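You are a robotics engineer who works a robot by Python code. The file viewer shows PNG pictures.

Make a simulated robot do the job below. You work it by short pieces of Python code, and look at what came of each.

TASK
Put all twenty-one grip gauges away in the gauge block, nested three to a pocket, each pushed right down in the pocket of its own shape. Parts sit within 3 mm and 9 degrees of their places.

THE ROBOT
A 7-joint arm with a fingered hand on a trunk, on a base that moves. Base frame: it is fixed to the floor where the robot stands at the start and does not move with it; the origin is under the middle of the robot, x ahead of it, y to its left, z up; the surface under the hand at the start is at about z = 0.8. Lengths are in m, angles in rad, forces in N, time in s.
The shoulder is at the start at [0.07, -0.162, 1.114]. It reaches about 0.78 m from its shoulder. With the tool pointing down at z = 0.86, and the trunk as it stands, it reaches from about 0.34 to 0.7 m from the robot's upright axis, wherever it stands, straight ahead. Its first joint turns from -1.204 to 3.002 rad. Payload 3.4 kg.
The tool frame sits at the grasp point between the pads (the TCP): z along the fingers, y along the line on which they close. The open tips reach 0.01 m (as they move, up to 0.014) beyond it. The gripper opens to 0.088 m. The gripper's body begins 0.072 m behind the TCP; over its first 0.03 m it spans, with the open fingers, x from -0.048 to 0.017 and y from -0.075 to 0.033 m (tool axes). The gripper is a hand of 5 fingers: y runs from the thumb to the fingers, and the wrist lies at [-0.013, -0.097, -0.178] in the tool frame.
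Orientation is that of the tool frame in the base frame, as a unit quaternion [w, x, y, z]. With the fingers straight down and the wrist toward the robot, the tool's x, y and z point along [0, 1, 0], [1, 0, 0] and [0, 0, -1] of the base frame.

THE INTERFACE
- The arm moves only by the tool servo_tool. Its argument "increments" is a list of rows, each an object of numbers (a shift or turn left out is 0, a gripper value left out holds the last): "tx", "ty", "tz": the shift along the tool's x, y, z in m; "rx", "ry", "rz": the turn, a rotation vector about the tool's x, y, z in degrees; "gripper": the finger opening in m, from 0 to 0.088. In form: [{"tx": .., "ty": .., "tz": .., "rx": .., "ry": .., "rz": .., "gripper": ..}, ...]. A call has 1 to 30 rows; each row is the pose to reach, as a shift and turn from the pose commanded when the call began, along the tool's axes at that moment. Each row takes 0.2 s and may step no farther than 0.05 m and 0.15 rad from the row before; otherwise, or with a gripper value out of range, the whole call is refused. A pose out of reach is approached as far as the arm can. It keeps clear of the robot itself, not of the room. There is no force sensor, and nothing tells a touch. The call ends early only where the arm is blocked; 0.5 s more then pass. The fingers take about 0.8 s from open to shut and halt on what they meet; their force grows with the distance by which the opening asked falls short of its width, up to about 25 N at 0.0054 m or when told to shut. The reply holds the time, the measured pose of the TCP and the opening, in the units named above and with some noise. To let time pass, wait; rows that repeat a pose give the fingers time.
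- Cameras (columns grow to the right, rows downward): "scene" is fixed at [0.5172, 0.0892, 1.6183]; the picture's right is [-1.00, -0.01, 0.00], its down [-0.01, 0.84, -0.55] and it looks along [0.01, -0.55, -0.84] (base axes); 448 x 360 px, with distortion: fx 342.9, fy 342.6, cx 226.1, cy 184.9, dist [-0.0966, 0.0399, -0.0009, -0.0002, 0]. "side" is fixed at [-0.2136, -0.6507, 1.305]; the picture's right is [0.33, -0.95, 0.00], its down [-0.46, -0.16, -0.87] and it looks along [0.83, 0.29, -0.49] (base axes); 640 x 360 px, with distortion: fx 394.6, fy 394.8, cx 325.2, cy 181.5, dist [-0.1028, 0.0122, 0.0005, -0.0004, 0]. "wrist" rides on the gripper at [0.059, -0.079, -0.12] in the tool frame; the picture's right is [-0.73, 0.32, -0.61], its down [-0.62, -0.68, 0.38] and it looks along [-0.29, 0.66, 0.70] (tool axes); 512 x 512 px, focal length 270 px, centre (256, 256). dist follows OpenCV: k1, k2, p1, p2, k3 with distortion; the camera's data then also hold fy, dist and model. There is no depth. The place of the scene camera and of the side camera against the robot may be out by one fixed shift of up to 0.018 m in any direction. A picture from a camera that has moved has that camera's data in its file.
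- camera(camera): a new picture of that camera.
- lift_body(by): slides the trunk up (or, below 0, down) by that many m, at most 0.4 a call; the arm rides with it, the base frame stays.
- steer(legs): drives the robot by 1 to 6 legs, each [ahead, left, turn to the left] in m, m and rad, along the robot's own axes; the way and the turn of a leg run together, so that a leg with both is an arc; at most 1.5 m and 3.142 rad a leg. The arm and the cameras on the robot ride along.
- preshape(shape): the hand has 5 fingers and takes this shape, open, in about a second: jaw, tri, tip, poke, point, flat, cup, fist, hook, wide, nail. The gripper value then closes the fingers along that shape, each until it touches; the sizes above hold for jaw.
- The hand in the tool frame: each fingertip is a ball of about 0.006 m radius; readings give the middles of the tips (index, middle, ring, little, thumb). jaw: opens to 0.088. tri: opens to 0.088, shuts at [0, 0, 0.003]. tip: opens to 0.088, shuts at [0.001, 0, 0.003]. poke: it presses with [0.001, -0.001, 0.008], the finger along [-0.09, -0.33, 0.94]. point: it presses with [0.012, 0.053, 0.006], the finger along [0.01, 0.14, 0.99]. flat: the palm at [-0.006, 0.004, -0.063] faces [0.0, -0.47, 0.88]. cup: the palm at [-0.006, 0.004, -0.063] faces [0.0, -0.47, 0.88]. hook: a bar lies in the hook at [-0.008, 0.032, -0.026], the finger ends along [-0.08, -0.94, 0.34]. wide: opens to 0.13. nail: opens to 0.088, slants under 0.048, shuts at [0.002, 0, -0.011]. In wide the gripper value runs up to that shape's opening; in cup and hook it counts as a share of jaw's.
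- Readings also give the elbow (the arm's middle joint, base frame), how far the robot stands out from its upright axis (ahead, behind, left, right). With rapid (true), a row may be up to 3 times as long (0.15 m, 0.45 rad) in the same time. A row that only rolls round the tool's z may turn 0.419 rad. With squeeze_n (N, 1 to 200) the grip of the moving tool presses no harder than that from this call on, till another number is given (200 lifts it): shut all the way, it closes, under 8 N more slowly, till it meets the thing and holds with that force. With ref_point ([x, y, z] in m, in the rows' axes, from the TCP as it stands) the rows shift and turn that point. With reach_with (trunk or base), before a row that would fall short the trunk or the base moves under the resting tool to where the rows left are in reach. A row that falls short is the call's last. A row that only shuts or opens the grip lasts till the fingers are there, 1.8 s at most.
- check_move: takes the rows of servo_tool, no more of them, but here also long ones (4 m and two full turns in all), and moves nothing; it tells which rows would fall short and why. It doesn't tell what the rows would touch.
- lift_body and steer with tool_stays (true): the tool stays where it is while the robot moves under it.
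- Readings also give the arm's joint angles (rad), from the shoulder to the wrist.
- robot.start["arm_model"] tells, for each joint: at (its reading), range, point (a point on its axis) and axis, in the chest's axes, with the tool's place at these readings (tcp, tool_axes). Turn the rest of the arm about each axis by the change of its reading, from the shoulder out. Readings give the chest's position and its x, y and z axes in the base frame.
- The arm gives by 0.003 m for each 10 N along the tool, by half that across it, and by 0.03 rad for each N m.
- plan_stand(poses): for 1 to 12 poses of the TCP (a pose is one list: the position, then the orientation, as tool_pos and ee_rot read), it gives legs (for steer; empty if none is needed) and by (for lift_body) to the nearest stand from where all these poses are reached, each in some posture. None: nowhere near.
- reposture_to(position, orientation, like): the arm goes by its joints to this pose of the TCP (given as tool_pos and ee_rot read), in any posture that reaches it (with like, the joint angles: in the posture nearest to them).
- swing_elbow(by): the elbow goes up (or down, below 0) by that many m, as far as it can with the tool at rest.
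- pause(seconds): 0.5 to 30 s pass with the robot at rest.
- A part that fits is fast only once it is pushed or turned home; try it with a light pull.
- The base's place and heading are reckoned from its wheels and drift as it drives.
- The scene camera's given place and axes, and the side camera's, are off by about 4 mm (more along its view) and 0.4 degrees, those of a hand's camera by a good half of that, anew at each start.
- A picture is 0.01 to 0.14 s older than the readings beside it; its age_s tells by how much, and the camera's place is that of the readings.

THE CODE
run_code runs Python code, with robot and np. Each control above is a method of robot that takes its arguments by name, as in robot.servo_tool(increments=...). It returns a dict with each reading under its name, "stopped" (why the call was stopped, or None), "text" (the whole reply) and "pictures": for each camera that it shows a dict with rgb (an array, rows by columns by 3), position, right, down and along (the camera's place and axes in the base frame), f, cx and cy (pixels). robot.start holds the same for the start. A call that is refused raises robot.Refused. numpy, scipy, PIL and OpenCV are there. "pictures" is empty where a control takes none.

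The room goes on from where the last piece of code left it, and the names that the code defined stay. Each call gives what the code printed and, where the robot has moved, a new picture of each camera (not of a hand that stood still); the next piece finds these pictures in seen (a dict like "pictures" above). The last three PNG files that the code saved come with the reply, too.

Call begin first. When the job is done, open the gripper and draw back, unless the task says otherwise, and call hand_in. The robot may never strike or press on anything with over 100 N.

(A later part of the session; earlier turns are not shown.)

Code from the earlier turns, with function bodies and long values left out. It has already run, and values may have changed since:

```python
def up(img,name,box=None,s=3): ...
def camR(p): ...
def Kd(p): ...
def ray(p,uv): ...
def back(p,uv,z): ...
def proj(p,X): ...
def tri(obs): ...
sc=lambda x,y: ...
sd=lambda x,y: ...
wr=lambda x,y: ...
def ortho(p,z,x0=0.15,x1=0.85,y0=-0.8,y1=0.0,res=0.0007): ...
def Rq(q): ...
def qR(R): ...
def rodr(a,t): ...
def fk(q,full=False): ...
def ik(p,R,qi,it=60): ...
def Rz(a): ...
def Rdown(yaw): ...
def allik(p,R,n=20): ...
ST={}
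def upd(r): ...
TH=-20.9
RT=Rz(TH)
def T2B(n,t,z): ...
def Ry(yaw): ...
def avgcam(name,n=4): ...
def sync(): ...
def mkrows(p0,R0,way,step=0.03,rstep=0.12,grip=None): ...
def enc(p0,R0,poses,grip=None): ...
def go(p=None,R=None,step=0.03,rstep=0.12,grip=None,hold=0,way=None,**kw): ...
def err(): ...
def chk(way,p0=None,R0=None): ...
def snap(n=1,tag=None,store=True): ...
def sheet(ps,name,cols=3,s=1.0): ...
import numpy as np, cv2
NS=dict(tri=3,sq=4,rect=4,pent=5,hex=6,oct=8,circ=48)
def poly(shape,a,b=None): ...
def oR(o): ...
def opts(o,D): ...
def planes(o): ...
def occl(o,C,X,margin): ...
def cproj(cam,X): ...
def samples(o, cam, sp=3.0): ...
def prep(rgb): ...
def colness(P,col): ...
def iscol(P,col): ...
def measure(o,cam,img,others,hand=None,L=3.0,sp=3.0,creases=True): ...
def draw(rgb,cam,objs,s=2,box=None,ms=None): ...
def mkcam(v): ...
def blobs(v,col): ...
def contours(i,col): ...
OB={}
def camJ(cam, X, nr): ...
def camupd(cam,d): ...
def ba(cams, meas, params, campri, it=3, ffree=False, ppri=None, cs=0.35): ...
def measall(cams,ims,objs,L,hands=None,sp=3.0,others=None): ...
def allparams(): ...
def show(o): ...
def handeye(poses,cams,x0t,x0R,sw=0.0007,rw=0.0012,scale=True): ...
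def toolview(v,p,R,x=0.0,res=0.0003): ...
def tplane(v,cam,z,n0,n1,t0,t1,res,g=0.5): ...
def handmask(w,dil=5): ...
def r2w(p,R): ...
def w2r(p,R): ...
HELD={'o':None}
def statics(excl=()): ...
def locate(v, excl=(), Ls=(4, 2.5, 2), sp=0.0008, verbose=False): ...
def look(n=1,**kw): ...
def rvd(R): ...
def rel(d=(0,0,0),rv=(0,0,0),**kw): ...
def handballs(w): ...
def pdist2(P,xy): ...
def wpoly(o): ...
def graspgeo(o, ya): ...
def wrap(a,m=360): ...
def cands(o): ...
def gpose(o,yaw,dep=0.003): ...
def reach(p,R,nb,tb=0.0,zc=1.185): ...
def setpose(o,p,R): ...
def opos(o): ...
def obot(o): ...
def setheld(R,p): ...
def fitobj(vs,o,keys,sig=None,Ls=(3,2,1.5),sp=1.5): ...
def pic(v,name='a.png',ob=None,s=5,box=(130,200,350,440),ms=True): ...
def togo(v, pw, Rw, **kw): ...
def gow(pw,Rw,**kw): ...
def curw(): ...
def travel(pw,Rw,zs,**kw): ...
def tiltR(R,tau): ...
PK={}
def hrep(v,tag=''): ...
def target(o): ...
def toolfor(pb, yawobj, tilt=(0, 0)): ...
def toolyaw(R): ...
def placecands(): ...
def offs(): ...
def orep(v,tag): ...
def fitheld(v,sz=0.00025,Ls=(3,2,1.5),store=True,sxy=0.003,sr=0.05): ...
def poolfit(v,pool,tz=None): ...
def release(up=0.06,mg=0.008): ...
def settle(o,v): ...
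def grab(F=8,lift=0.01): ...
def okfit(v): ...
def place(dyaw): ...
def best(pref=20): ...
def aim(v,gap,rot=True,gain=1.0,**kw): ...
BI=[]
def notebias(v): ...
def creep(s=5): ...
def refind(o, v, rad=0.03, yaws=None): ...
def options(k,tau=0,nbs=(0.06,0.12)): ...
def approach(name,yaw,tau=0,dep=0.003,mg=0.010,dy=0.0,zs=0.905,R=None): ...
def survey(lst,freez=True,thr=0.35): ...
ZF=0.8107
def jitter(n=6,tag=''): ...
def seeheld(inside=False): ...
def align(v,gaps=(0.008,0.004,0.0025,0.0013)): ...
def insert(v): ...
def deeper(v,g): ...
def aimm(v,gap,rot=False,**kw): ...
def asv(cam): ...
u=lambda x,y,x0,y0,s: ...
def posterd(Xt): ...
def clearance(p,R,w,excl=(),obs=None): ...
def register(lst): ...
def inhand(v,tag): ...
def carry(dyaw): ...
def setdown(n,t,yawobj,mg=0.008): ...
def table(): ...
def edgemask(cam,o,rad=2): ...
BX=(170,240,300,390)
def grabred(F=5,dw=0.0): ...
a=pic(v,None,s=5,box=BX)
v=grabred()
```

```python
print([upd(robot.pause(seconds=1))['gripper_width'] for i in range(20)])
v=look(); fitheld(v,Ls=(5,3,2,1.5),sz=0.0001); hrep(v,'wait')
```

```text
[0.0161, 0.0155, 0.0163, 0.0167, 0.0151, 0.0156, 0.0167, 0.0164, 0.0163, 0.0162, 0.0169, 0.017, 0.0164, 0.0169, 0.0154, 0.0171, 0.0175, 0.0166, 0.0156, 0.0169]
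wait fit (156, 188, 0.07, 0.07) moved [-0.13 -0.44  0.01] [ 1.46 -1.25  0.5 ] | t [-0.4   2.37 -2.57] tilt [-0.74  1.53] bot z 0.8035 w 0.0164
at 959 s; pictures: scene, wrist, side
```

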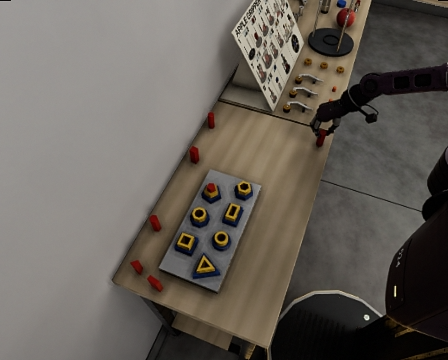

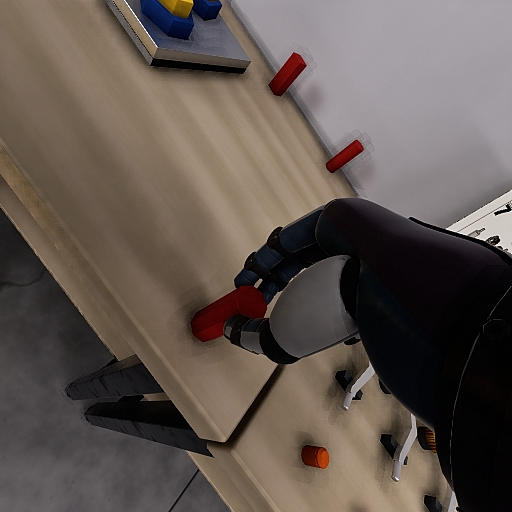

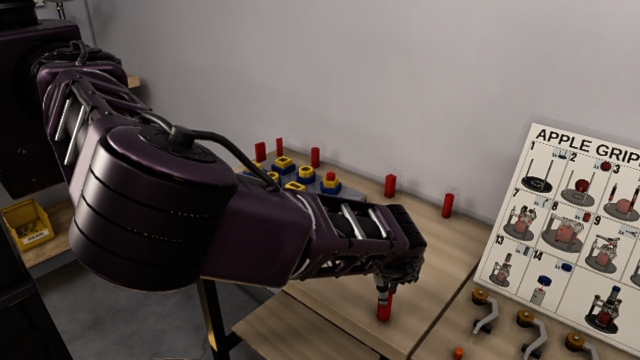

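```python
for F in (5,7,10,4):
    go(grip=0.0,squeeze_n=F,hold=1); print(F,[round(upd(robot.pause(seconds=1))['gripper_width']*1e3,1) for i in range(16)])
    v=look(); fitheld(v,Ls=(5,3,2,1.5),sz=0.0001); hrep(v,'wait')
```

```text
5 [16.3, 16.3, 16.3, 16.3, 16.3, 16.3, 16.3, 16.3, 16.3, 17.6, 17.6, 17.6, 18.1, 18.1, 18.1, 18.1]
wait fit (163, 192, 0.06, 0.06) moved [-0.07  0.21  0.01] [0.47 0.33 0.71] | t [-0.18  2.29 -2.58] tilt [-0.29  1.86] bot z 0.8035 w 0.0181
7 [17.6, 17.1, 16.7, 16.7, 17.2, 17.2, 17.4, 16.0, 16.6, 15.5, 16.2, 16.2, 16.2, 16.2, 16.2, 16.2]
wait fit (154, 186, 0.06, 0.05) moved [-0.48 -0.16  0.  ] [-1.08 -0.16 -0.39] | t [-0.36  1.81 -2.58] tilt [-1.36  1.7 ] bot z 0.8035 w 0.0162
10 [15.8, 15.8, 15.8, 15.8, 15.8, 15.8, 15.8, 15.8, 15.8, 15.8, 15.8, 16.4, 16.4, 16.4, 16.4, 16.4]
wait fit (168, 188, 0.11, 0.0) moved [ 0.33 -0.11  0.  ] [ 2.09 -0.23  0.94] | t [-0.46  2.14 -2.59] tilt [0.71 1.46] bot z 0.8035 w 0.0172
4 [16.0, 16.0, 16.0, 16.0, 15.6, 15.5, 15.5, 15.5, 15.5, 15.5, 15.5, 15.9, 17.0, 17.0, 16.5, 16.5]
wait fit (167, 189, 0.06, 0.06) moved [-0.16  0.07  0.  ] [-0.62  0.1  -1.61] | t [-0.39  1.98 -2.59] tilt [0.14 1.55] bot z 0.8035 w 0.0165
at 1028 s; pictures: scene, wrist, side
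```

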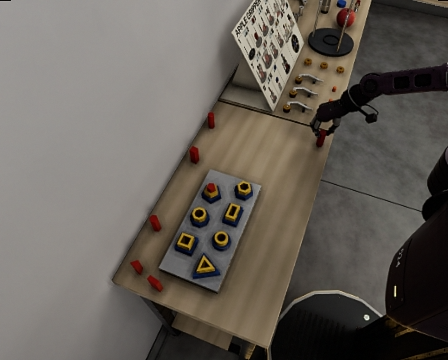

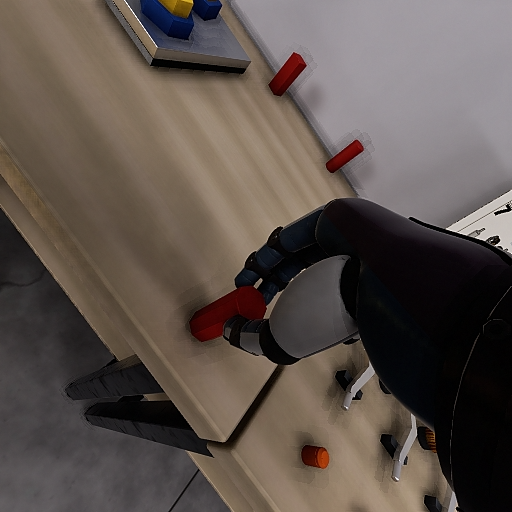

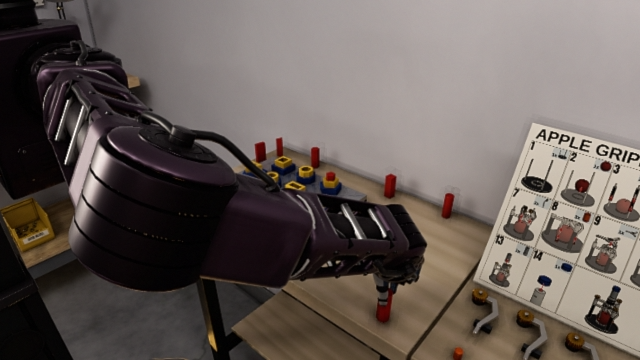

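```python
def seeheld(inside=False):
    o=HELD['o'];T=target(o); v=look()
    if inside:
        HELD['t'],HELD['R']=HELD['ref']
        fitheld(v,store=False,sz=0.0004,sxy=0.0007,sr=0.02,Ls=(4,2.5,1.5))
        st,ms=fitobj(v,T,['x','y','yaw'],dict(x=.0001,y=.0001,yaw=.002),Ls=(2,1.5)); v['hms']=v['hms']+ms
    else:
        HELD['t'][2]=0.5*(HELD['t'][2]+HELD['tz']); fitheld(v,store=True,sz=0.0001,sxy=0.001,sr=0.025,Ls=(4,2.5,1.5))
    return v
def align(v,gaps=(0.008,0.004,0.0025,0.0013),keep=False):
    if not keep: BI.clear()
    notebias(v); log=[]; o=HELD['o']; yt=dict(tri=2.0,rect=1.5).get(o['shape'],3.0)
    for i,g in enumerate(list(gaps)+[0.0021,0.0013]*8):
        e,dy,tl=offs(); rot=abs(dy)>yt*0.6 or np.abs(tl).max()>1.0
        aimm(v,g,rot=rot,step=0.005); v=notebias(seeheld()); log.append(offs()[0].round(1).tolist()); e,dy,tl=offs()
        if i>=len(gaps)-1 and np.hypot(*e[:2])<0.5 and abs(dy)<yt and np.abs(tl).max()<1.3 and e[2]<2.3: break
    print(log); orep(v,'aligned'); HELD['ref']=(HELD['t'].copy(),HELD['R'].copy()); return v
def insert(v,tries=3):
    o=HELD['o'];T=target(o)
    for k in range(tries):
        ok=True
        for g in (-0.0015,-0.004):
            aimm(v,g,step=0.0035 if g>-0.002 else 0.0015); v=seeheld(True); orep(v,'in'); e=offs()[0]
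            if e[2]+v['hd'][2]-g*1e3>1.6 or np.abs(v['hd']).max()>1.8 or np.abs(v['hr'][:2]).max()>3.5 or v['hst'] is None: ok=False;break
        if ok: return deeper(v,-0.004)
        print('BLOCKED? retry'); pic(v,'c.png',s=6,box=BX)
        rel((0,0,0.007-e[2]*1e-3),step=0.003); v=look(); fitheld(v,Ls=(6,4,2.5,1.5),sz=0.0005); hrep(v,'relift')
        if not okfit(v) or abs(HELD['t'][2]-HELD['tz'])>0.0012 or k==tries-1: pic(v); return v,False
        v=align(v,gaps=(0.003,0.0013),keep=True)
def deeper(v,g):
    o=HELD['o'];T=target(o); full=ZF-T['z']
    while g>full+0.0025:
        g=max(g-0.009,full+0.0015); aimm(v,g,step=0.003); v=seeheld(True); orep(v,'in'); e=offs()[0]
        if e[2]-g*1e3>2.0 or np.abs(v['hd']).max()>2.5 or np.abs(v['hr'][:2]).max()>5:
            print('BLOCKED?'); pic(v); return v,False
    aimm(v,full-0.002,step=0.002); v=seeheld(True); orep(v,'press'); print('  floor at %.2f'%(full*1e3))
    rel((0,0,0.0012))
    return v,True
go(grip=0.0,squeeze_n=6); rel(RT@np.array([0.02,0.02,0.004]),step=0.015); v=look(); inhand(v,'pre')
v=place(best(20)); print(ST['q'],ST['r']['elbow'])
```

```text
pre (141, 179, 0.07, 0.06) bot [-2.05  1.07 52.97] [ 0.21 -0.33  0.  ] [-1.5 -0.2  1.7]
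[(-89.9, 270, 24, 'Ypent'), (-44.9, 315, 35, 'Ypent'), (0.1, 0, 38, 'Brect'), (45.1, 45, 32, 'Ysq'), (90.1, 90, 27, 'Ysq')]
high (145, 162, 0.13, 0.01) bot [ 0.06  0.39 52.93] [ 0.58 -0.54  0.02] [2.8 0.5 0.8]
target (96, 97, 0.06, 0.01) [0.08 0.06 0.  ]
mid (150, 162, 0.18, 0.01) bot [ 0.66  0.12 52.9 ] [-0.05  0.07  0.02] [ 0.6 -0.   0. ]
[[-0.8, -1.7, 8.4], [-0.6, 0.8, 3.7], [0.1, -0.8, 2.0], [-0.1, -0.2, 0.7]]
aligned off [-0.1  -0.16  0.66] yaw -0.92 tilt [0.01 0.08] fit (101, 121, 0.16, 0.06) inhand [-0.04  0.   -0.  ] [ 0.1  0.  -0.3] loc 918 0.16
in off [-0.14 -0.78 -2.08] yaw -0.92 tilt [0.01 0.09] fit (87, 113, 0.15, 0.06) inhand [ 0.01 -0.01  0.  ] [ 0.  -0.  -0.1] loc 913 0.16
in off [-0.55 -0.95 -3.78] yaw -0.92 tilt [0.01 0.09] fit (89, 105, 0.21, 0.0) inhand [-0.28  0.08 -0.04] [ 0.3 -0.3  2.4] loc 937 0.17
in off [  1.17   0.14 -13.01] yaw -0.92 tilt [0.02 0.12] fit (68, 89, 0.14, 0.03) inhand [-0.27  0.23 -0.05] [-0.1  0.5  1.1] loc 919 0.16
in off [  0.92   0.47 -22.81] yaw -0.90 tilt [0.02 0.1 ] fit (49, 62, 0.15, 0.02) inhand [-0.27  0.17 -0.06] [-0.1  0.1  0.9] loc 942 0.17
in off [  0.42   0.04 -31.48] yaw -0.90 tilt [0.02 0.1 ] fit (32, 50, 0.15, 0.03) inhand [ 0.12  0.42 -0.08] [-0.3  0.1 -1. ] loc 933 0.17
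in off [  0.1    0.48 -40.44] yaw -0.90 tilt [0.04 0.09] fit (24, 26, 0.14, 0.04) inhand [-0.    0.19 -0.05] [-0.1 -0.  -0.8] loc 958 0.17
press off [ -0.09   1.11 -43.04] yaw -0.90 tilt [0.03 0.08] fit (20, 25, 0.15, 0.0) inhand [-0.14 -0.74  0.15] [0.2 0.2 0.9] loc 949 0.18
  floor at -41.62
seated Roct (65, 67, 0.12, 0.02) off [-0.18  1.33 13.  ] bottom 0.8098 yaw 0.78
  at floor: off pocket [-0.78  1.26] (65, 67, 0.13, 0.03)
[ 1.508  0.674 -1.744  1.901  0.761 -1.223  1.429] [0.2946, -0.4661, 1.1482]
at 1056 s; pictures: scene, wrist, side, a.png
```

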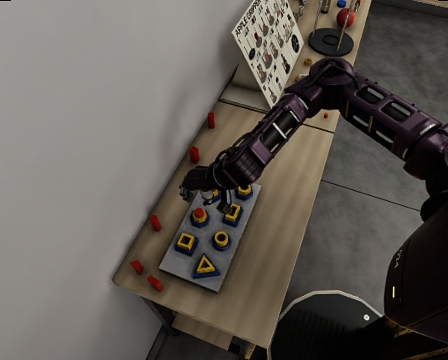

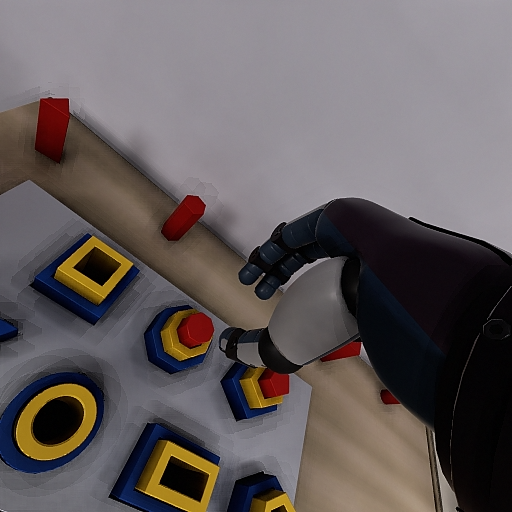

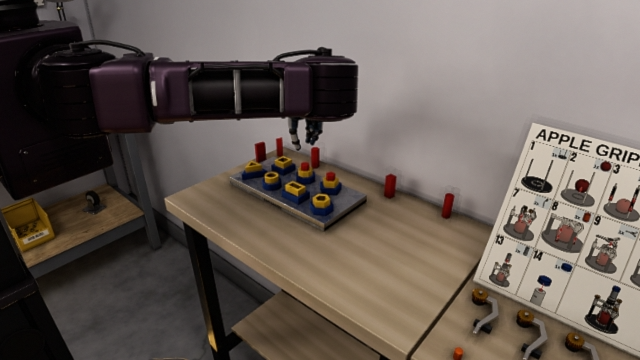

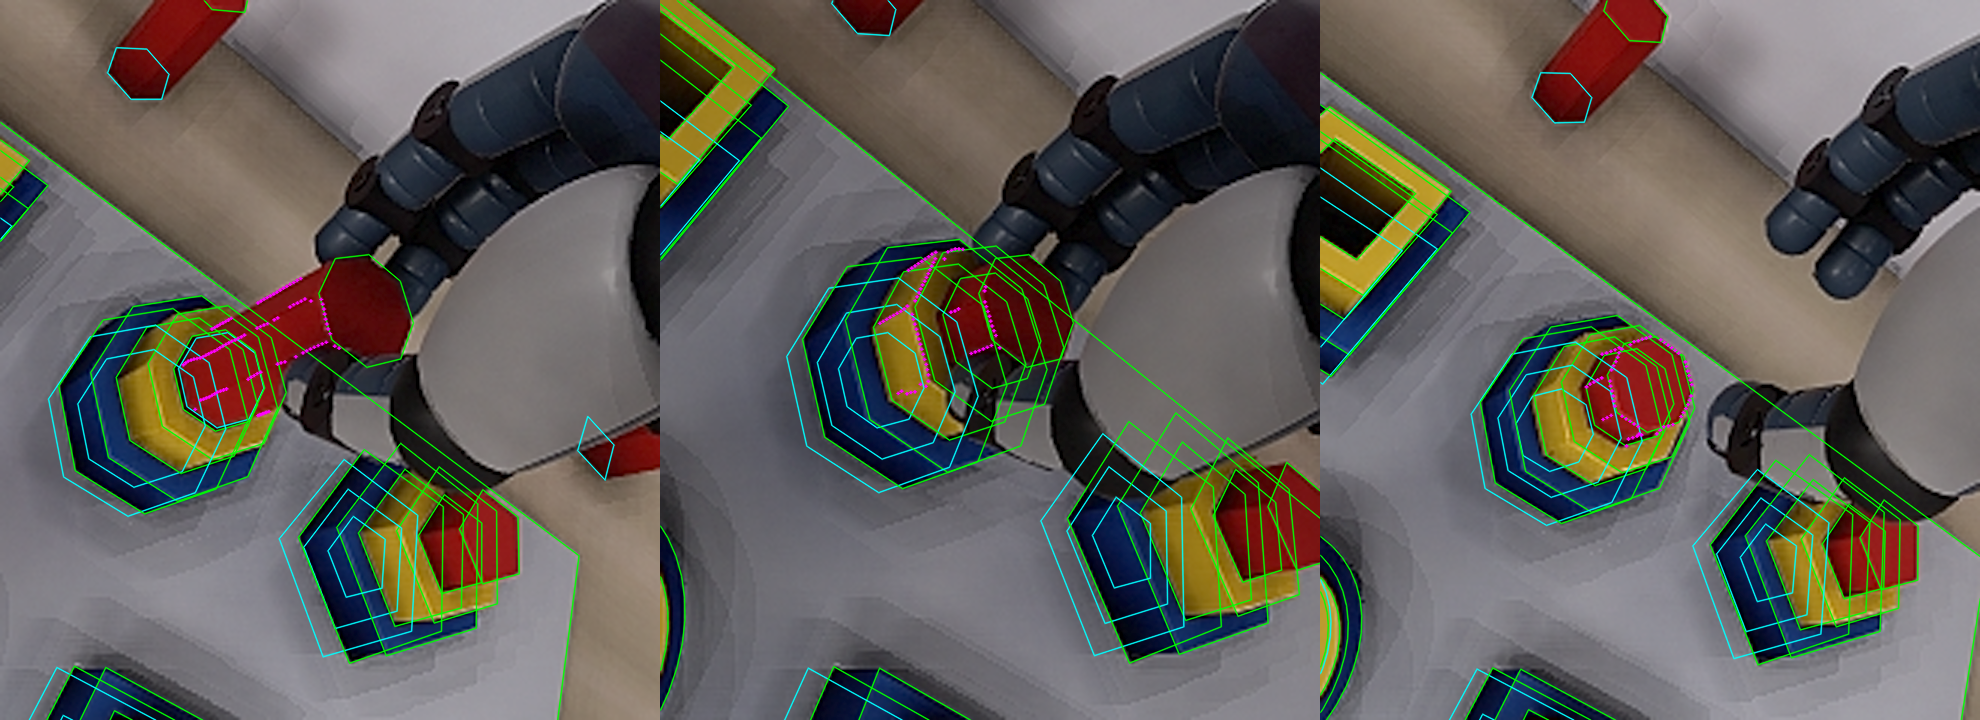

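```python
def grabred(F=6):
    v=grab(F=F,lift=0.003)
    for i in range(2):
        upd(robot.pause(seconds=3)); v=look(); fitheld(v,Ls=(5,3,2,1.5),sz=0.0001); hrep(v,'wait')
    return v
v=approach('Rrect',-11.2,dep=0.0025,mg=0.007,zs=0.92); a=pic(v,None,s=5,box=BX); v=grabred(); sheet([a,pic(v,None,s=5,box=BX)],'a.png',2); print(v['tips'][[0,1,4]],placecands(),ST['q'])
```

```text
Rrect width 27.3 clear 8.8 Rtri
loc 402 0.21 [-0.3 -0.8 -0.5] part (176, 180, 0.12, 0.0) [ 0.08 -0.28  0.  ] 0.35
[[0.6, -0.2, 30.3], [0.4, -1.3, 17.4], [1.0, 0.3, -0.8], [-0.8, 0.6, -0.3], [0.4, -0.0, 0.4]]
closed 0.0246 [[0.0075, 0.0187, 0.003], [-0.0081, 0.0153, 0.0018], [0.0003, -0.0174, 0.0025]]
closed fit (149, 150, 0.06, 0.0) moved [2.2  0.22 0.01] [0.72 0.8  6.28] | t [ 0.94  1.89 -1.7 ] tilt [0.68 0.84] bot z 0.8004 w 0.0220
lifted fit (148, 149, 0.06, 0.0) moved [0.14 0.08 0.05] [-0.14  1.12  0.91] | t [ 1.09  1.96 -1.75] tilt [0.51 1.99] bot z 0.8033 w 0.0212
wait fit (149, 152, 0.07, 0.0) moved [0.16 0.53 0.  ] [ 0.15 -0.23 -1.58] | t [ 1.62  1.82 -1.75] tilt [0.71 1.74] bot z 0.8032 w 0.0216
wait fit (148, 151, 0.06, 0.0) moved [ 0.04 -0.05  0.01] [-0.23  0.16  1.63] | t [ 1.6   1.88 -1.76] tilt [0.43 1.91] bot z 0.8033 w 0.0214
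[[ 0.0074  0.0187  0.0038]
 [-0.008   0.0138  0.003 ]
 [ 0.0001 -0.0171  0.0015]] [(np.float64(-96.8), 0, 25, 'Yhex'), (np.float64(83.2), 180, 24, 'Ycirc')] [ 1.339 -0.047 -1.74   1.173  0.747 -1.3    1.613]
at 1075 s; pictures: scene, wrist, side, a.png
```

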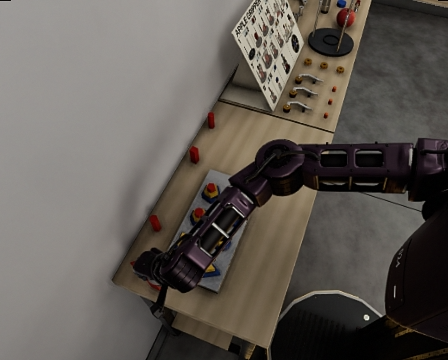

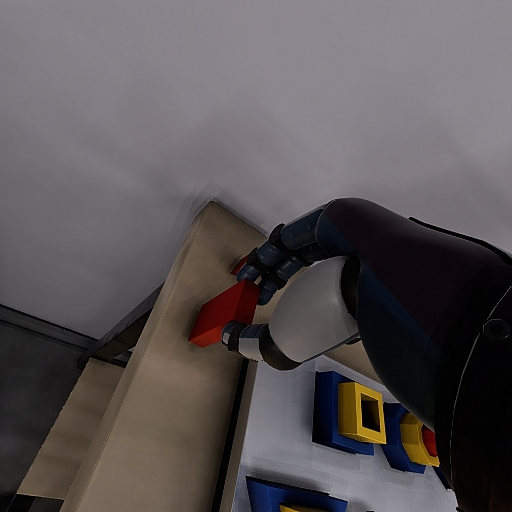

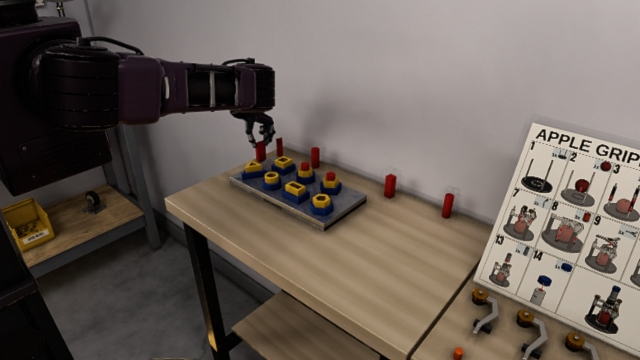

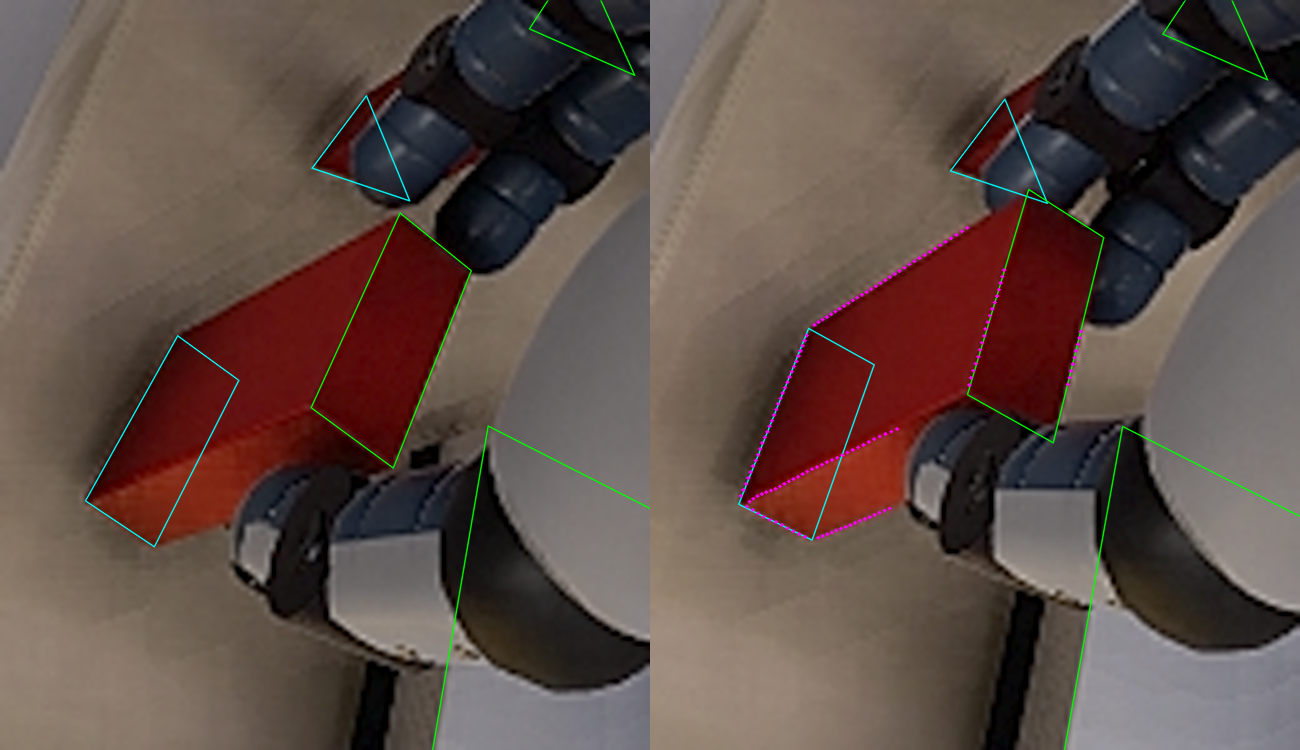

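```python
for i in range(6):
    upd(robot.pause(seconds=4)); v=look(); fitheld(v,Ls=(5,3,2,1.5),sz=0.0001); hrep(v,'wait'); print('   yaw in hand %.1f'%wrap(np.degrees(HELD['o']['yaw'])-TH-toolyaw(v['wR'])-90,180))
```

```text
wait fit (152, 154, 0.07, 0.01) moved [0.05 0.27 0.01] [ 0.05 -0.11 -0.88] | t [ 1.85  1.79 -1.76] tilt [0.5  1.81] bot z 0.8032 w 0.0215
   yaw in hand 5.9
wait fit (155, 156, 0.06, 0.0) moved [-0.15 -0.52  0.01] [0.87 0.42 0.09] | t [ 1.33  1.93 -1.78] tilt [1.37 2.23] bot z 0.8033 w 0.0226
   yaw in hand 6.0
wait fit (150, 153, 0.07, 0.0) moved [0.09 0.6  0.  ] [-0.91 -0.94 -0.39] | t [ 1.89  1.7  -1.78] tilt [0.47 1.29] bot z 0.8032 w 0.0206
   yaw in hand 5.6
wait fit (148, 150, 0.07, 0.0) moved [-0.13 -0.24  0.  ] [-0.07  0.11  1.13] | t [ 1.62  1.71 -1.78] tilt [0.37 1.41] bot z 0.8032 w 0.0207
   yaw in hand 6.7
wait fit (149, 152, 0.06, 0.0) moved [0.06 0.19 0.  ] [ 0.07  0.01 -0.74] | t [ 1.82  1.66 -1.79] tilt [0.47 1.41] bot z 0.8033 w 0.0213
   yaw in hand 6.0
wait fit (148, 151, 0.06, 0.0) moved [ 0.04 -0.36  0.01] [0.15 0.28 1.06] | t [ 1.54  1.89 -1.8 ] tilt [0.59 1.7 ] bot z 0.8033 w 0.0214
   yaw in hand 7.0
at 1102 s; pictures: scene, wrist, side
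```

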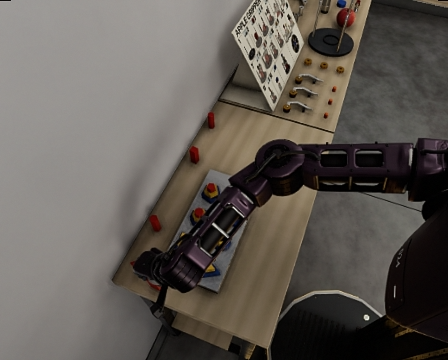

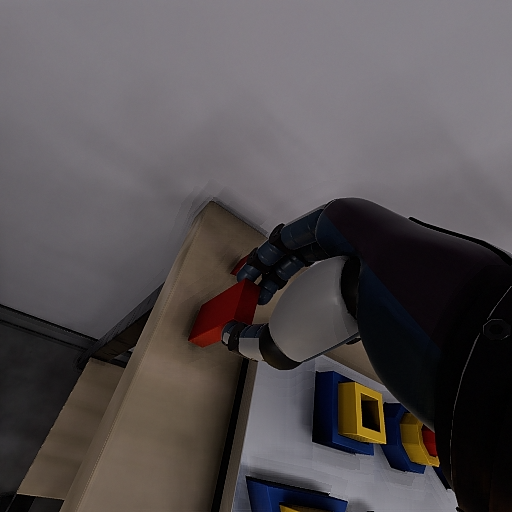

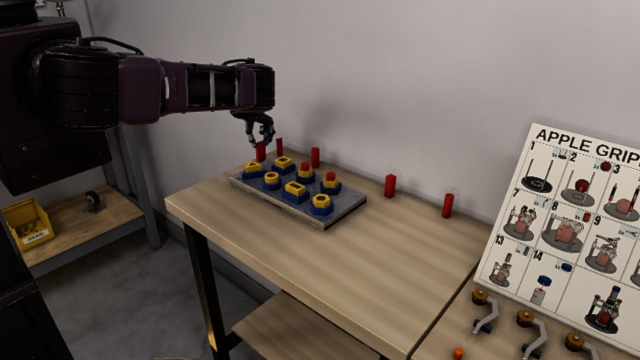

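```python
v=place(180); print(ST['q'],ST['r']['elbow'])
```

```text
high (139, 140, 0.06, 0.0) bot [ 1.24 -0.07 53.75] [-0.2   0.35  0.01] [-0.3  0.4 -1.3]
target (142, 143, 0.05, 0.01) [ 0.   -0.01  0.  ]
mid (126, 133, 0.07, 0.02) bot [ 1.25 -0.15 53.76] [0.01 0.19 0.01] [-0.3  0.1  0.2]
[[2.0, -0.9, 8.0], [-0.1, 0.1, 3.8], [0.5, -0.0, 2.3], [-0.5, -0.4, 0.6], [0.7, 0.4, 1.5], [-0.3, 0.1, 0.8]]
aligned off [-0.31  0.05  0.83] yaw 0.52 tilt [ 0.39 -0.11] fit (88, 88, 0.04, 0.01) inhand [-0.02 -0.02  0.  ] [-0.1  0.2 -0. ] loc 697 0.24
in off [ 0.03 -0.08 -1.81] yaw 0.57 tilt [ 0.39 -0.11] fit (82, 82, 0.04, 0.0) inhand [-0.  0. -0.] [-0.1  0.1 -0.1] loc 708 0.23
in off [-0.33 -0.43 -3.92] yaw 0.58 tilt [ 0.4  -0.07] fit (75, 75, 0.04, 0.0) inhand [0.01 0.04 0.  ] [-0.  -0.  -0.1] loc 704 0.24
in off [ -1.16  -0.31 -12.48] yaw 0.58 tilt [ 0.39 -0.09] fit (64, 64, 0.04, 0.0) inhand [-0.   -0.04 -0.01] [ 0.  -0.1 -0.1] loc 689 0.26
in off [ -0.81  -0.24 -21.63] yaw 0.58 tilt [ 0.4  -0.07] fit (48, 48, 0.03, 0.0) inhand [0.04 0.05 0.05] [-0.  -0.2 -0.1] loc 698 0.29
in off [ -1.3    0.26 -29.78] yaw 0.57 tilt [ 0.4  -0.05] fit (34, 34, 0.07, 0.0) inhand [-0.02 -0.09  0.02] [-0.1 -0.4 -0.3] loc 697 0.27
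in off [ -0.35  -0.14 -39.22] yaw 0.51 tilt [ 0.42 -0.04] fit (34, 34, 0.06, 0.0) inhand [0.3  0.13 0.09] [-0.2  0.  -0. ] loc 725 0.29
press off [ -0.64  -0.33 -42.34] yaw 0.46 tilt [ 0.42 -0.06] fit (34, 34, 0.06, 0.0) inhand [0.43 0.21 0.16] [-0.2 -0.1 -0.2] loc 722 0.29
  floor at -41.62
seated Rrect (74, 75, 0.2, 0.03) off [ 0.15 -0.58 13.38] bottom 0.8101 yaw 2.44
  at floor: off pocket [ 1.33 -0.5 ] (71, 75, 0.46, 0.21)
[ 1.496  0.939 -1.751  1.721  2.044 -0.86  -0.941] [0.2209, -0.5076, 1.1613]
at 1129 s; pictures: scene, wrist, side, a.png
```

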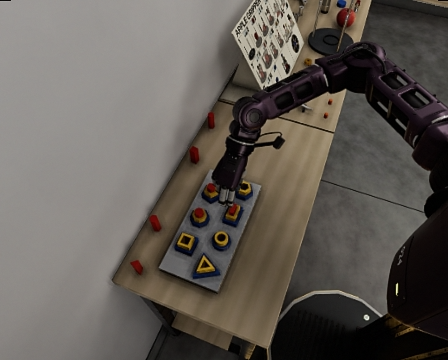

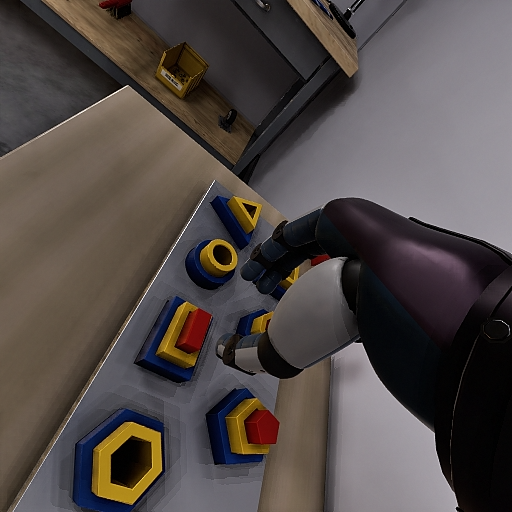

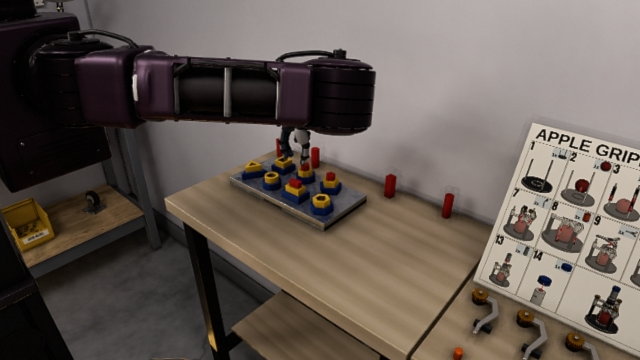

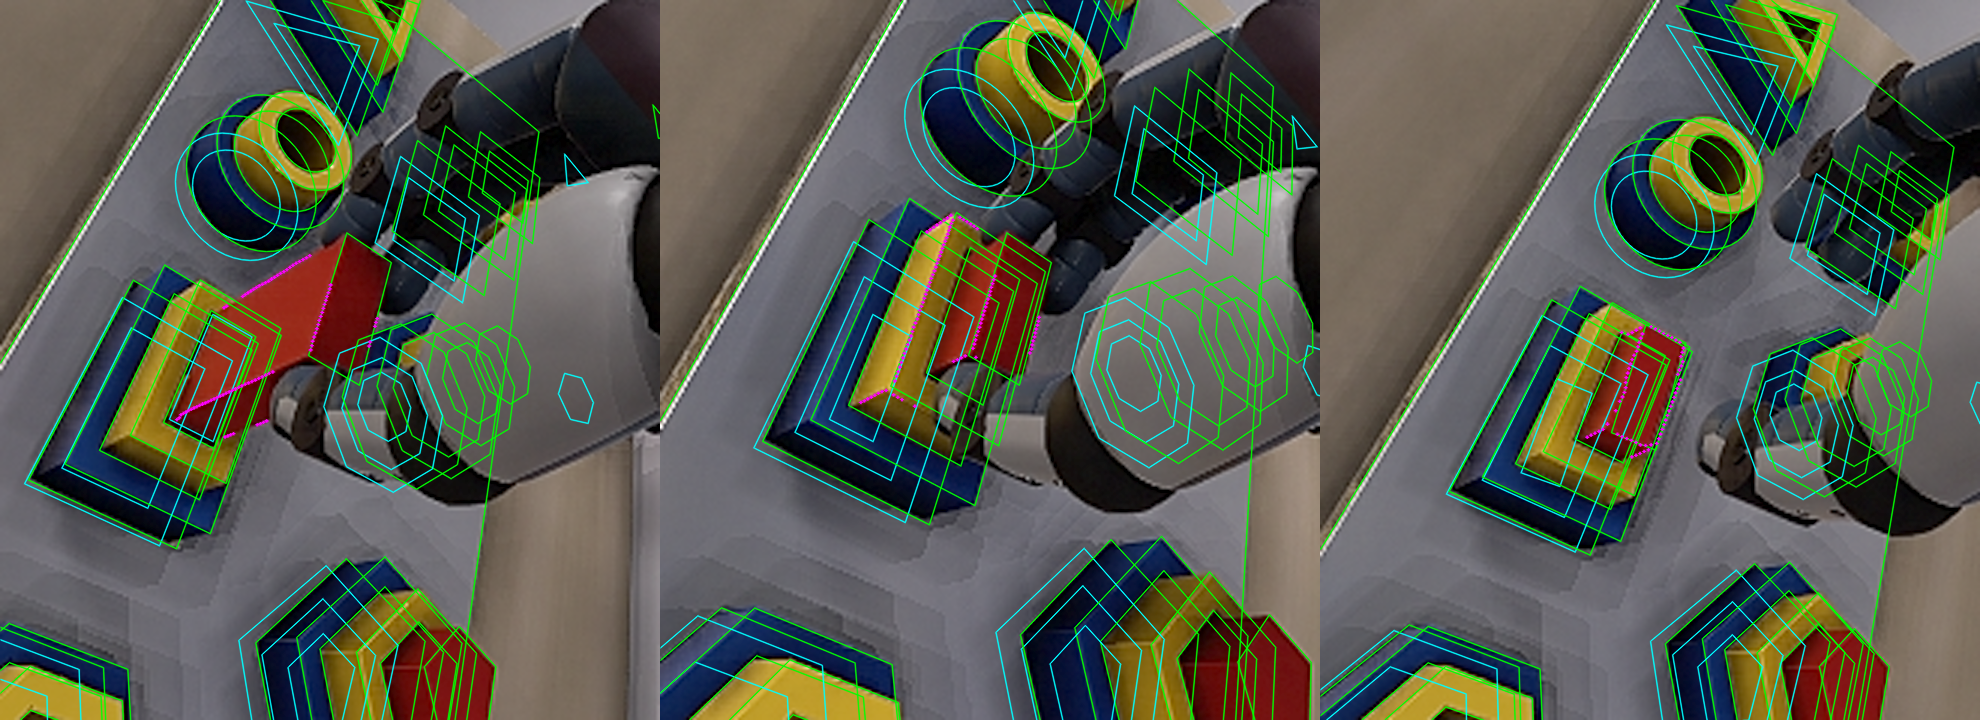

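```python
travel(T2B(0.68,-0.26,0.92),tiltR(Ry(-10),9),0.92)
v=approach('Rsq',-9.9,tau=9,dep=0.004,mg=0.006,dy=-0.001,zs=0.91); a=pic(v,None,s=5,box=BX); v=grabred(); sheet([a,pic(v,None,s=5,box=BX)],'a.png',2); print(v['tips'][[0,1,4]],placecands(),ST['q'])
```

```text
Rsq width 18.8 clear 2.8 wall
loc 77 0.11 [-0.5 -0.5  0.1] part (177, 180, 0.07, 0.03) [-0.06  0.02  0.  ] 0.11
[[-7.1, 3.6, 31.7], [-0.6, 0.6, 18.3], [1.3, -1.2, 0.2], [0.6, -0.5, 1.2], [-0.0, -0.2, 1.3], [0.2, 0.5, -0.4]]
closed 0.0162 [[0.007, 0.0122, 0.0045], [-0.0063, 0.0133, 0.0029], [0.0, -0.0164, 0.0026]]
closed fit (140, 152, 0.04, 0.01) moved [-1.98  0.89 -0.  ] [-1.1  -2.77  2.45] | t [-0.52 -0.27 -4.46] tilt [-1.04 -2.79] bot z 0.8005 w 0.0140
lifted fit (137, 152, 0.06, 0.0) moved [-0.42  0.11 -0.03] [ 0.71 -1.85  0.49] | t [-0.64 -0.69 -4.51] tilt [-0.38 -4.57] bot z 0.8026 w 0.0139
wait fit (141, 154, 0.07, 0.0) moved [ 0.36  0.08 -0.  ] [ 0.47  0.51 -1.02] | t [-0.39 -0.42 -4.46] tilt [ 0.08 -4.  ] bot z 0.8027 w 0.0148
wait fit (128, 148, 0.05, 0.0) moved [-0.26  0.19 -0.01] [-3.42  0.83 -3.31] | t [-0.35 -0.74 -4.5 ] tilt [-3.53 -3.07] bot z 0.8028 w 0.0131
[[ 0.008   0.0118  0.0036]
 [-0.0079  0.0123  0.0035]
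 [-0.0004 -0.0153  0.0032]] [(np.float64(-88.2), 0, 24, 'Roct'), (np.float64(1.8), 90, 32, 'Btri'), (np.float64(91.8), 180, 36, 'Roct')] [ 1.33   0.81  -1.758  1.311  0.675 -0.672  1.243]
at 1152 s; pictures: scene, wrist, side, a.png
```

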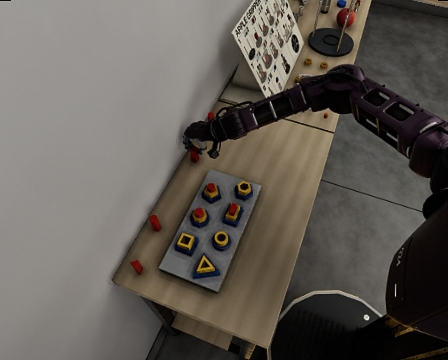

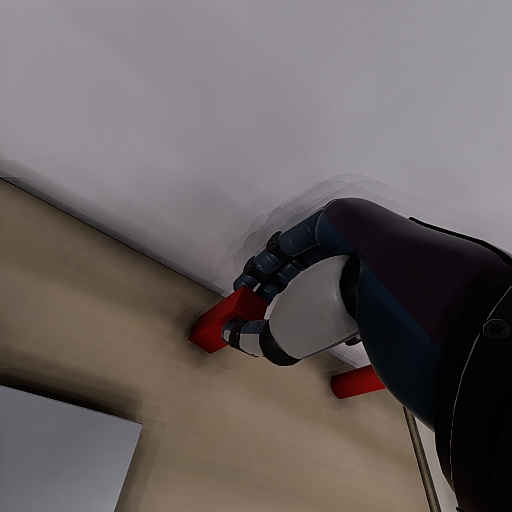

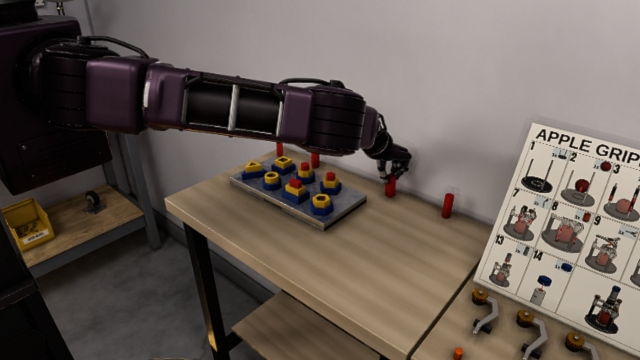

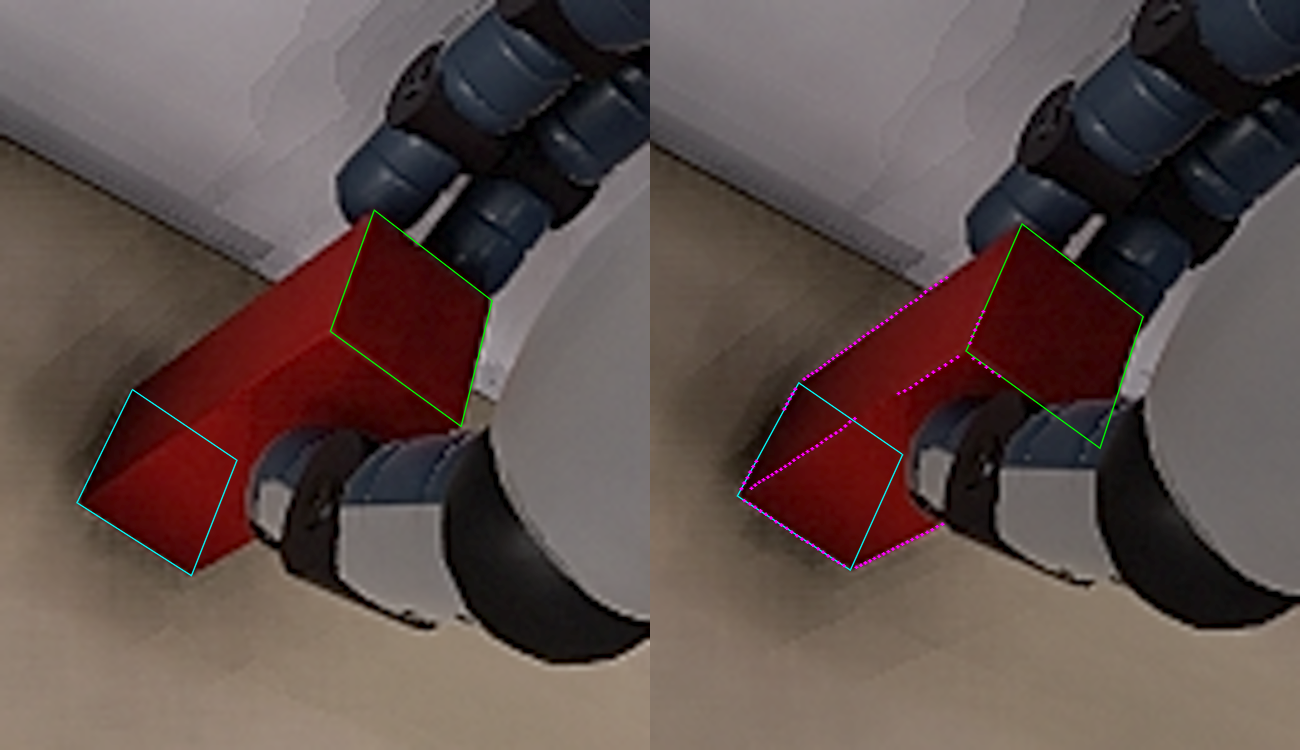

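```python
def inhand(v,tag):
    HELD['t'][2]=0.5*(HELD['t'][2]+HELD['tz'])
    fitheld(v,Ls=(6,4,2.5,1.5),sz=0.00015); print(tag,v['hst'],'bot',(v['hb']*1e3).round(2),v['hd'].round(2),v['hr'].round(1))
    if not okfit(v): pic(v); raise RuntimeError('bad in-hand fit')
rel(RT@np.array([-0.012,0,0.004])); v=look(); inhand(v,'pre')
v=place(90); print(ST['q'],ST['r']['elbow'])
```

```text
pre (136, 149, 0.06, 0.01) bot [-3.   -5.71 50.84] [ 0.22 -0.63 -0.02] [0.9 0.6 2. ]
high (107, 108, 0.05, 0.01) bot [-3.1  -5.46 50.84] [ 0.12 -0.07 -0.01] [-0.1 -0.1  0.5]
target (142, 145, 0.07, 0.0) [ 0.01 -0.02  0.  ]
mid (117, 123, 0.08, 0.01) bot [-2.96 -5.55 50.82] [-0.    0.01 -0.01] [ 0.2  0.  -0.1]
[[-0.2, 2.4, 7.7], [-0.4, -0.4, 3.0], [1.3, 0.5, 2.4], [0.2, -0.1, 1.0]]
aligned off [ 0.17 -0.13  0.97] yaw 0.89 tilt [0.07 0.1 ] fit (93, 95, 0.17, 0.01) inhand [-0.12 -0.29  0.  ] [-0.1  0.2  0.9] loc 789 0.20
in off [-0.11  0.29 -1.96] yaw 0.91 tilt [0.08 0.11] fit (80, 84, 0.16, 0.0) inhand [ 0.01 -0.03  0.01] [-0.  -0.1  0.1] loc 796 0.21
in off [ 0.47 -0.   -4.91] yaw 0.92 tilt [0.1  0.12] fit (74, 77, 0.13, 0.0) inhand [-0.06  0.    0.02] [0.2 0.  0.1] loc 811 0.20
in off [ -0.06   0.4  -13.58] yaw 0.91 tilt [0.09 0.1 ] fit (65, 65, 0.2, 0.0) inhand [-0.28 -0.18  0.04] [-0.1  0.3  1.2] loc 810 0.21
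in off [  0.3    0.72 -22.99] yaw 0.89 tilt [0.08 0.09] fit (46, 46, 0.1, 0.0) inhand [-0.34 -0.28  0.  ] [-0.1  0.1  1. ] loc 818 0.22
in off [  0.26   0.61 -32.11] yaw 0.87 tilt [0.07 0.07] fit (30, 30, 0.11, 0.1) inhand [-0.33  0.27 -0.12] [-0.2 -0.   0.5] loc 818 0.24
in off [ -0.09  -0.05 -40.62] yaw 0.86 tilt [0.08 0.13] fit (22, 22, 0.18, 0.0) inhand [-0.35  0.13 -0.09] [-0.1 -0.1  0.3] loc 820 0.24
press off [ -0.09   0.68 -41.13] yaw 0.81 tilt [0.05 0.11] fit (21, 21, 0.14, 0.0) inhand [-0.42 -0.   -0.07] [-0.1 -0.1  0.6] loc 854 0.25
  floor at -41.62
seated Rsq (76, 78, 0.17, 0.01) off [ 0.19  0.41 14.2 ] bottom 0.8110 yaw -0.92
  at floor: off pocket [ 0.51 -0.23] (76, 78, 0.12, 0.01)
[ 1.604  0.421 -1.883  1.829  0.737 -1.237  1.641] [0.3524, -0.417, 1.1681]
at 1178 s; pictures: scene, wrist, side, a.png
```

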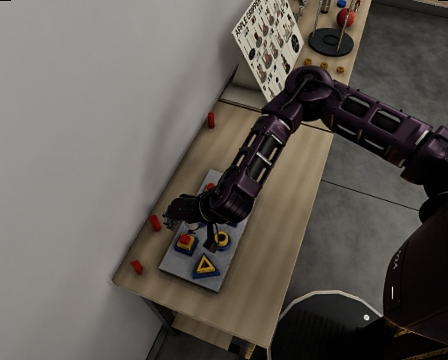

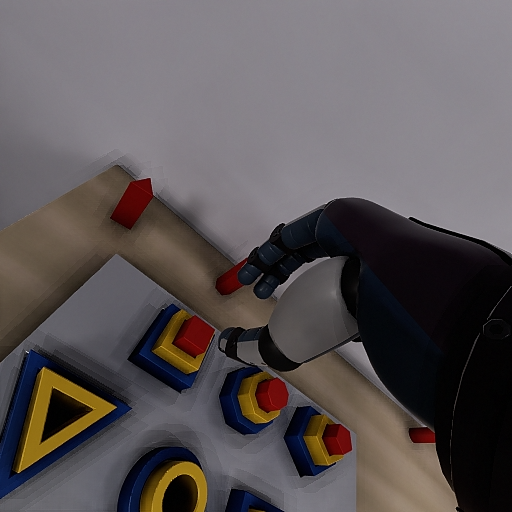

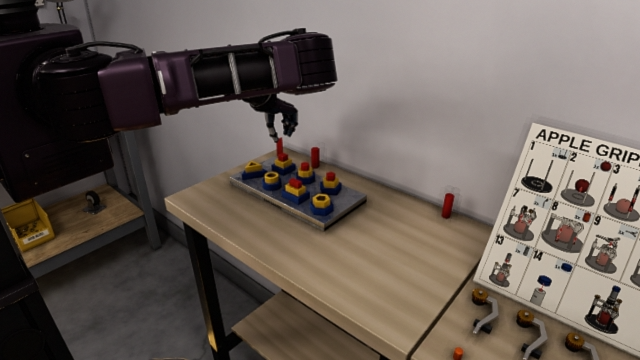

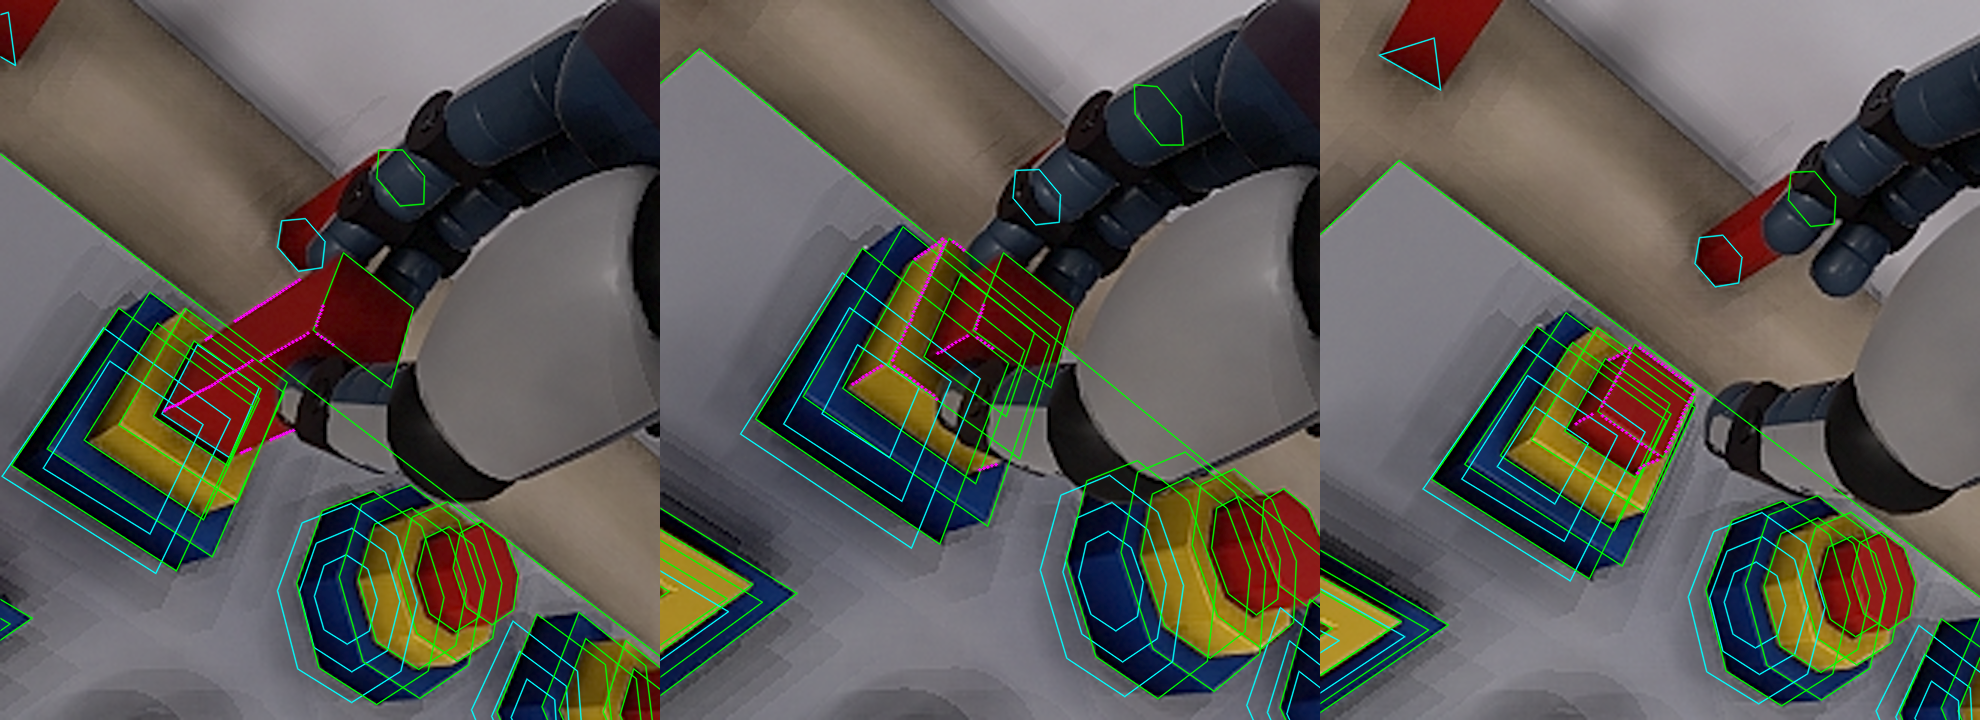

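```python
travel(T2B(0.69,-0.04,0.925),tiltR(Ry(-73),11),0.925)
v=approach('Rhex',-73.1,tau=11,dep=0.0035,mg=0.008,zs=0.915); a=pic(v,None,s=5,box=BX); v=grabred(); sheet([a,pic(v,None,s=5,box=BX)],'a.png',2); print(v['tips'][[0,1,4]],placecands(),ST['q'])
```

```text
Rhex width 19.7 clear 12.9 wall
loc 358 0.29 [-1.  -0.7 -0.3] part (141, 144, 0.12, 0.08) [-0.22 -0.2   0.  ] 0.75
[[1.6, 0.3, 32.4], [0.8, -0.5, 17.5], [-0.1, -1.0, -0.9], [-0.3, 0.3, 0.5]]
closed 0.0117 [[0.0078, 0.0114, 0.0043], [-0.0079, 0.0134, 0.0045], [0.0002, -0.0145, 0.0033]]
closed fit (108, 135, 0.11, 0.04) moved [-0.9   1.85  0.01] [-2.94 -1.91 -7.04] | t [ 0.15 -2.09 -2.99] tilt [-3.05 -1.73] bot z 0.8005 w 0.0117
lifted fit (107, 132, 0.11, 0.02) moved [0.98 2.33 0.05] [-2.36  0.96 -0.63] | t [ 1.02 -4.47 -3.01] tilt [-5.42 -0.73] bot z 0.8030 w 0.0117
wait fit (100, 120, 0.08, 0.02) moved [-0.56 -0.15  0.01] [-1.43 -0.68 -0.46] | t [ 0.48 -4.28 -3.11] tilt [-6.87 -1.35] bot z 0.8031 w 0.0138
wait fit (97, 124, 0.12, 0.05) moved [-0.12  0.48  0.01] [0.96 3.1  1.1 ] | t [ 0.34 -4.75 -3.17] tilt [-5.9   1.62] bot z 0.8030 w 0.0122
[[ 0.0076  0.0106  0.0042]
 [-0.0065  0.0132  0.0031]
 [-0.0011 -0.0151  0.0029]] [(np.float64(-83.5), 300, 39, 'Brect'), (np.float64(-23.5), 0, 40, 'Bpent'), (np.float64(36.5), 60, 25, 'Rpent'), (np.float64(96.5), 120, 14, 'Rrect')] [ 1.452 -0.164 -2.087  0.592  1.216 -1.414  2.232]
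at 1199 s; pictures: scene, wrist, side, a.png
```

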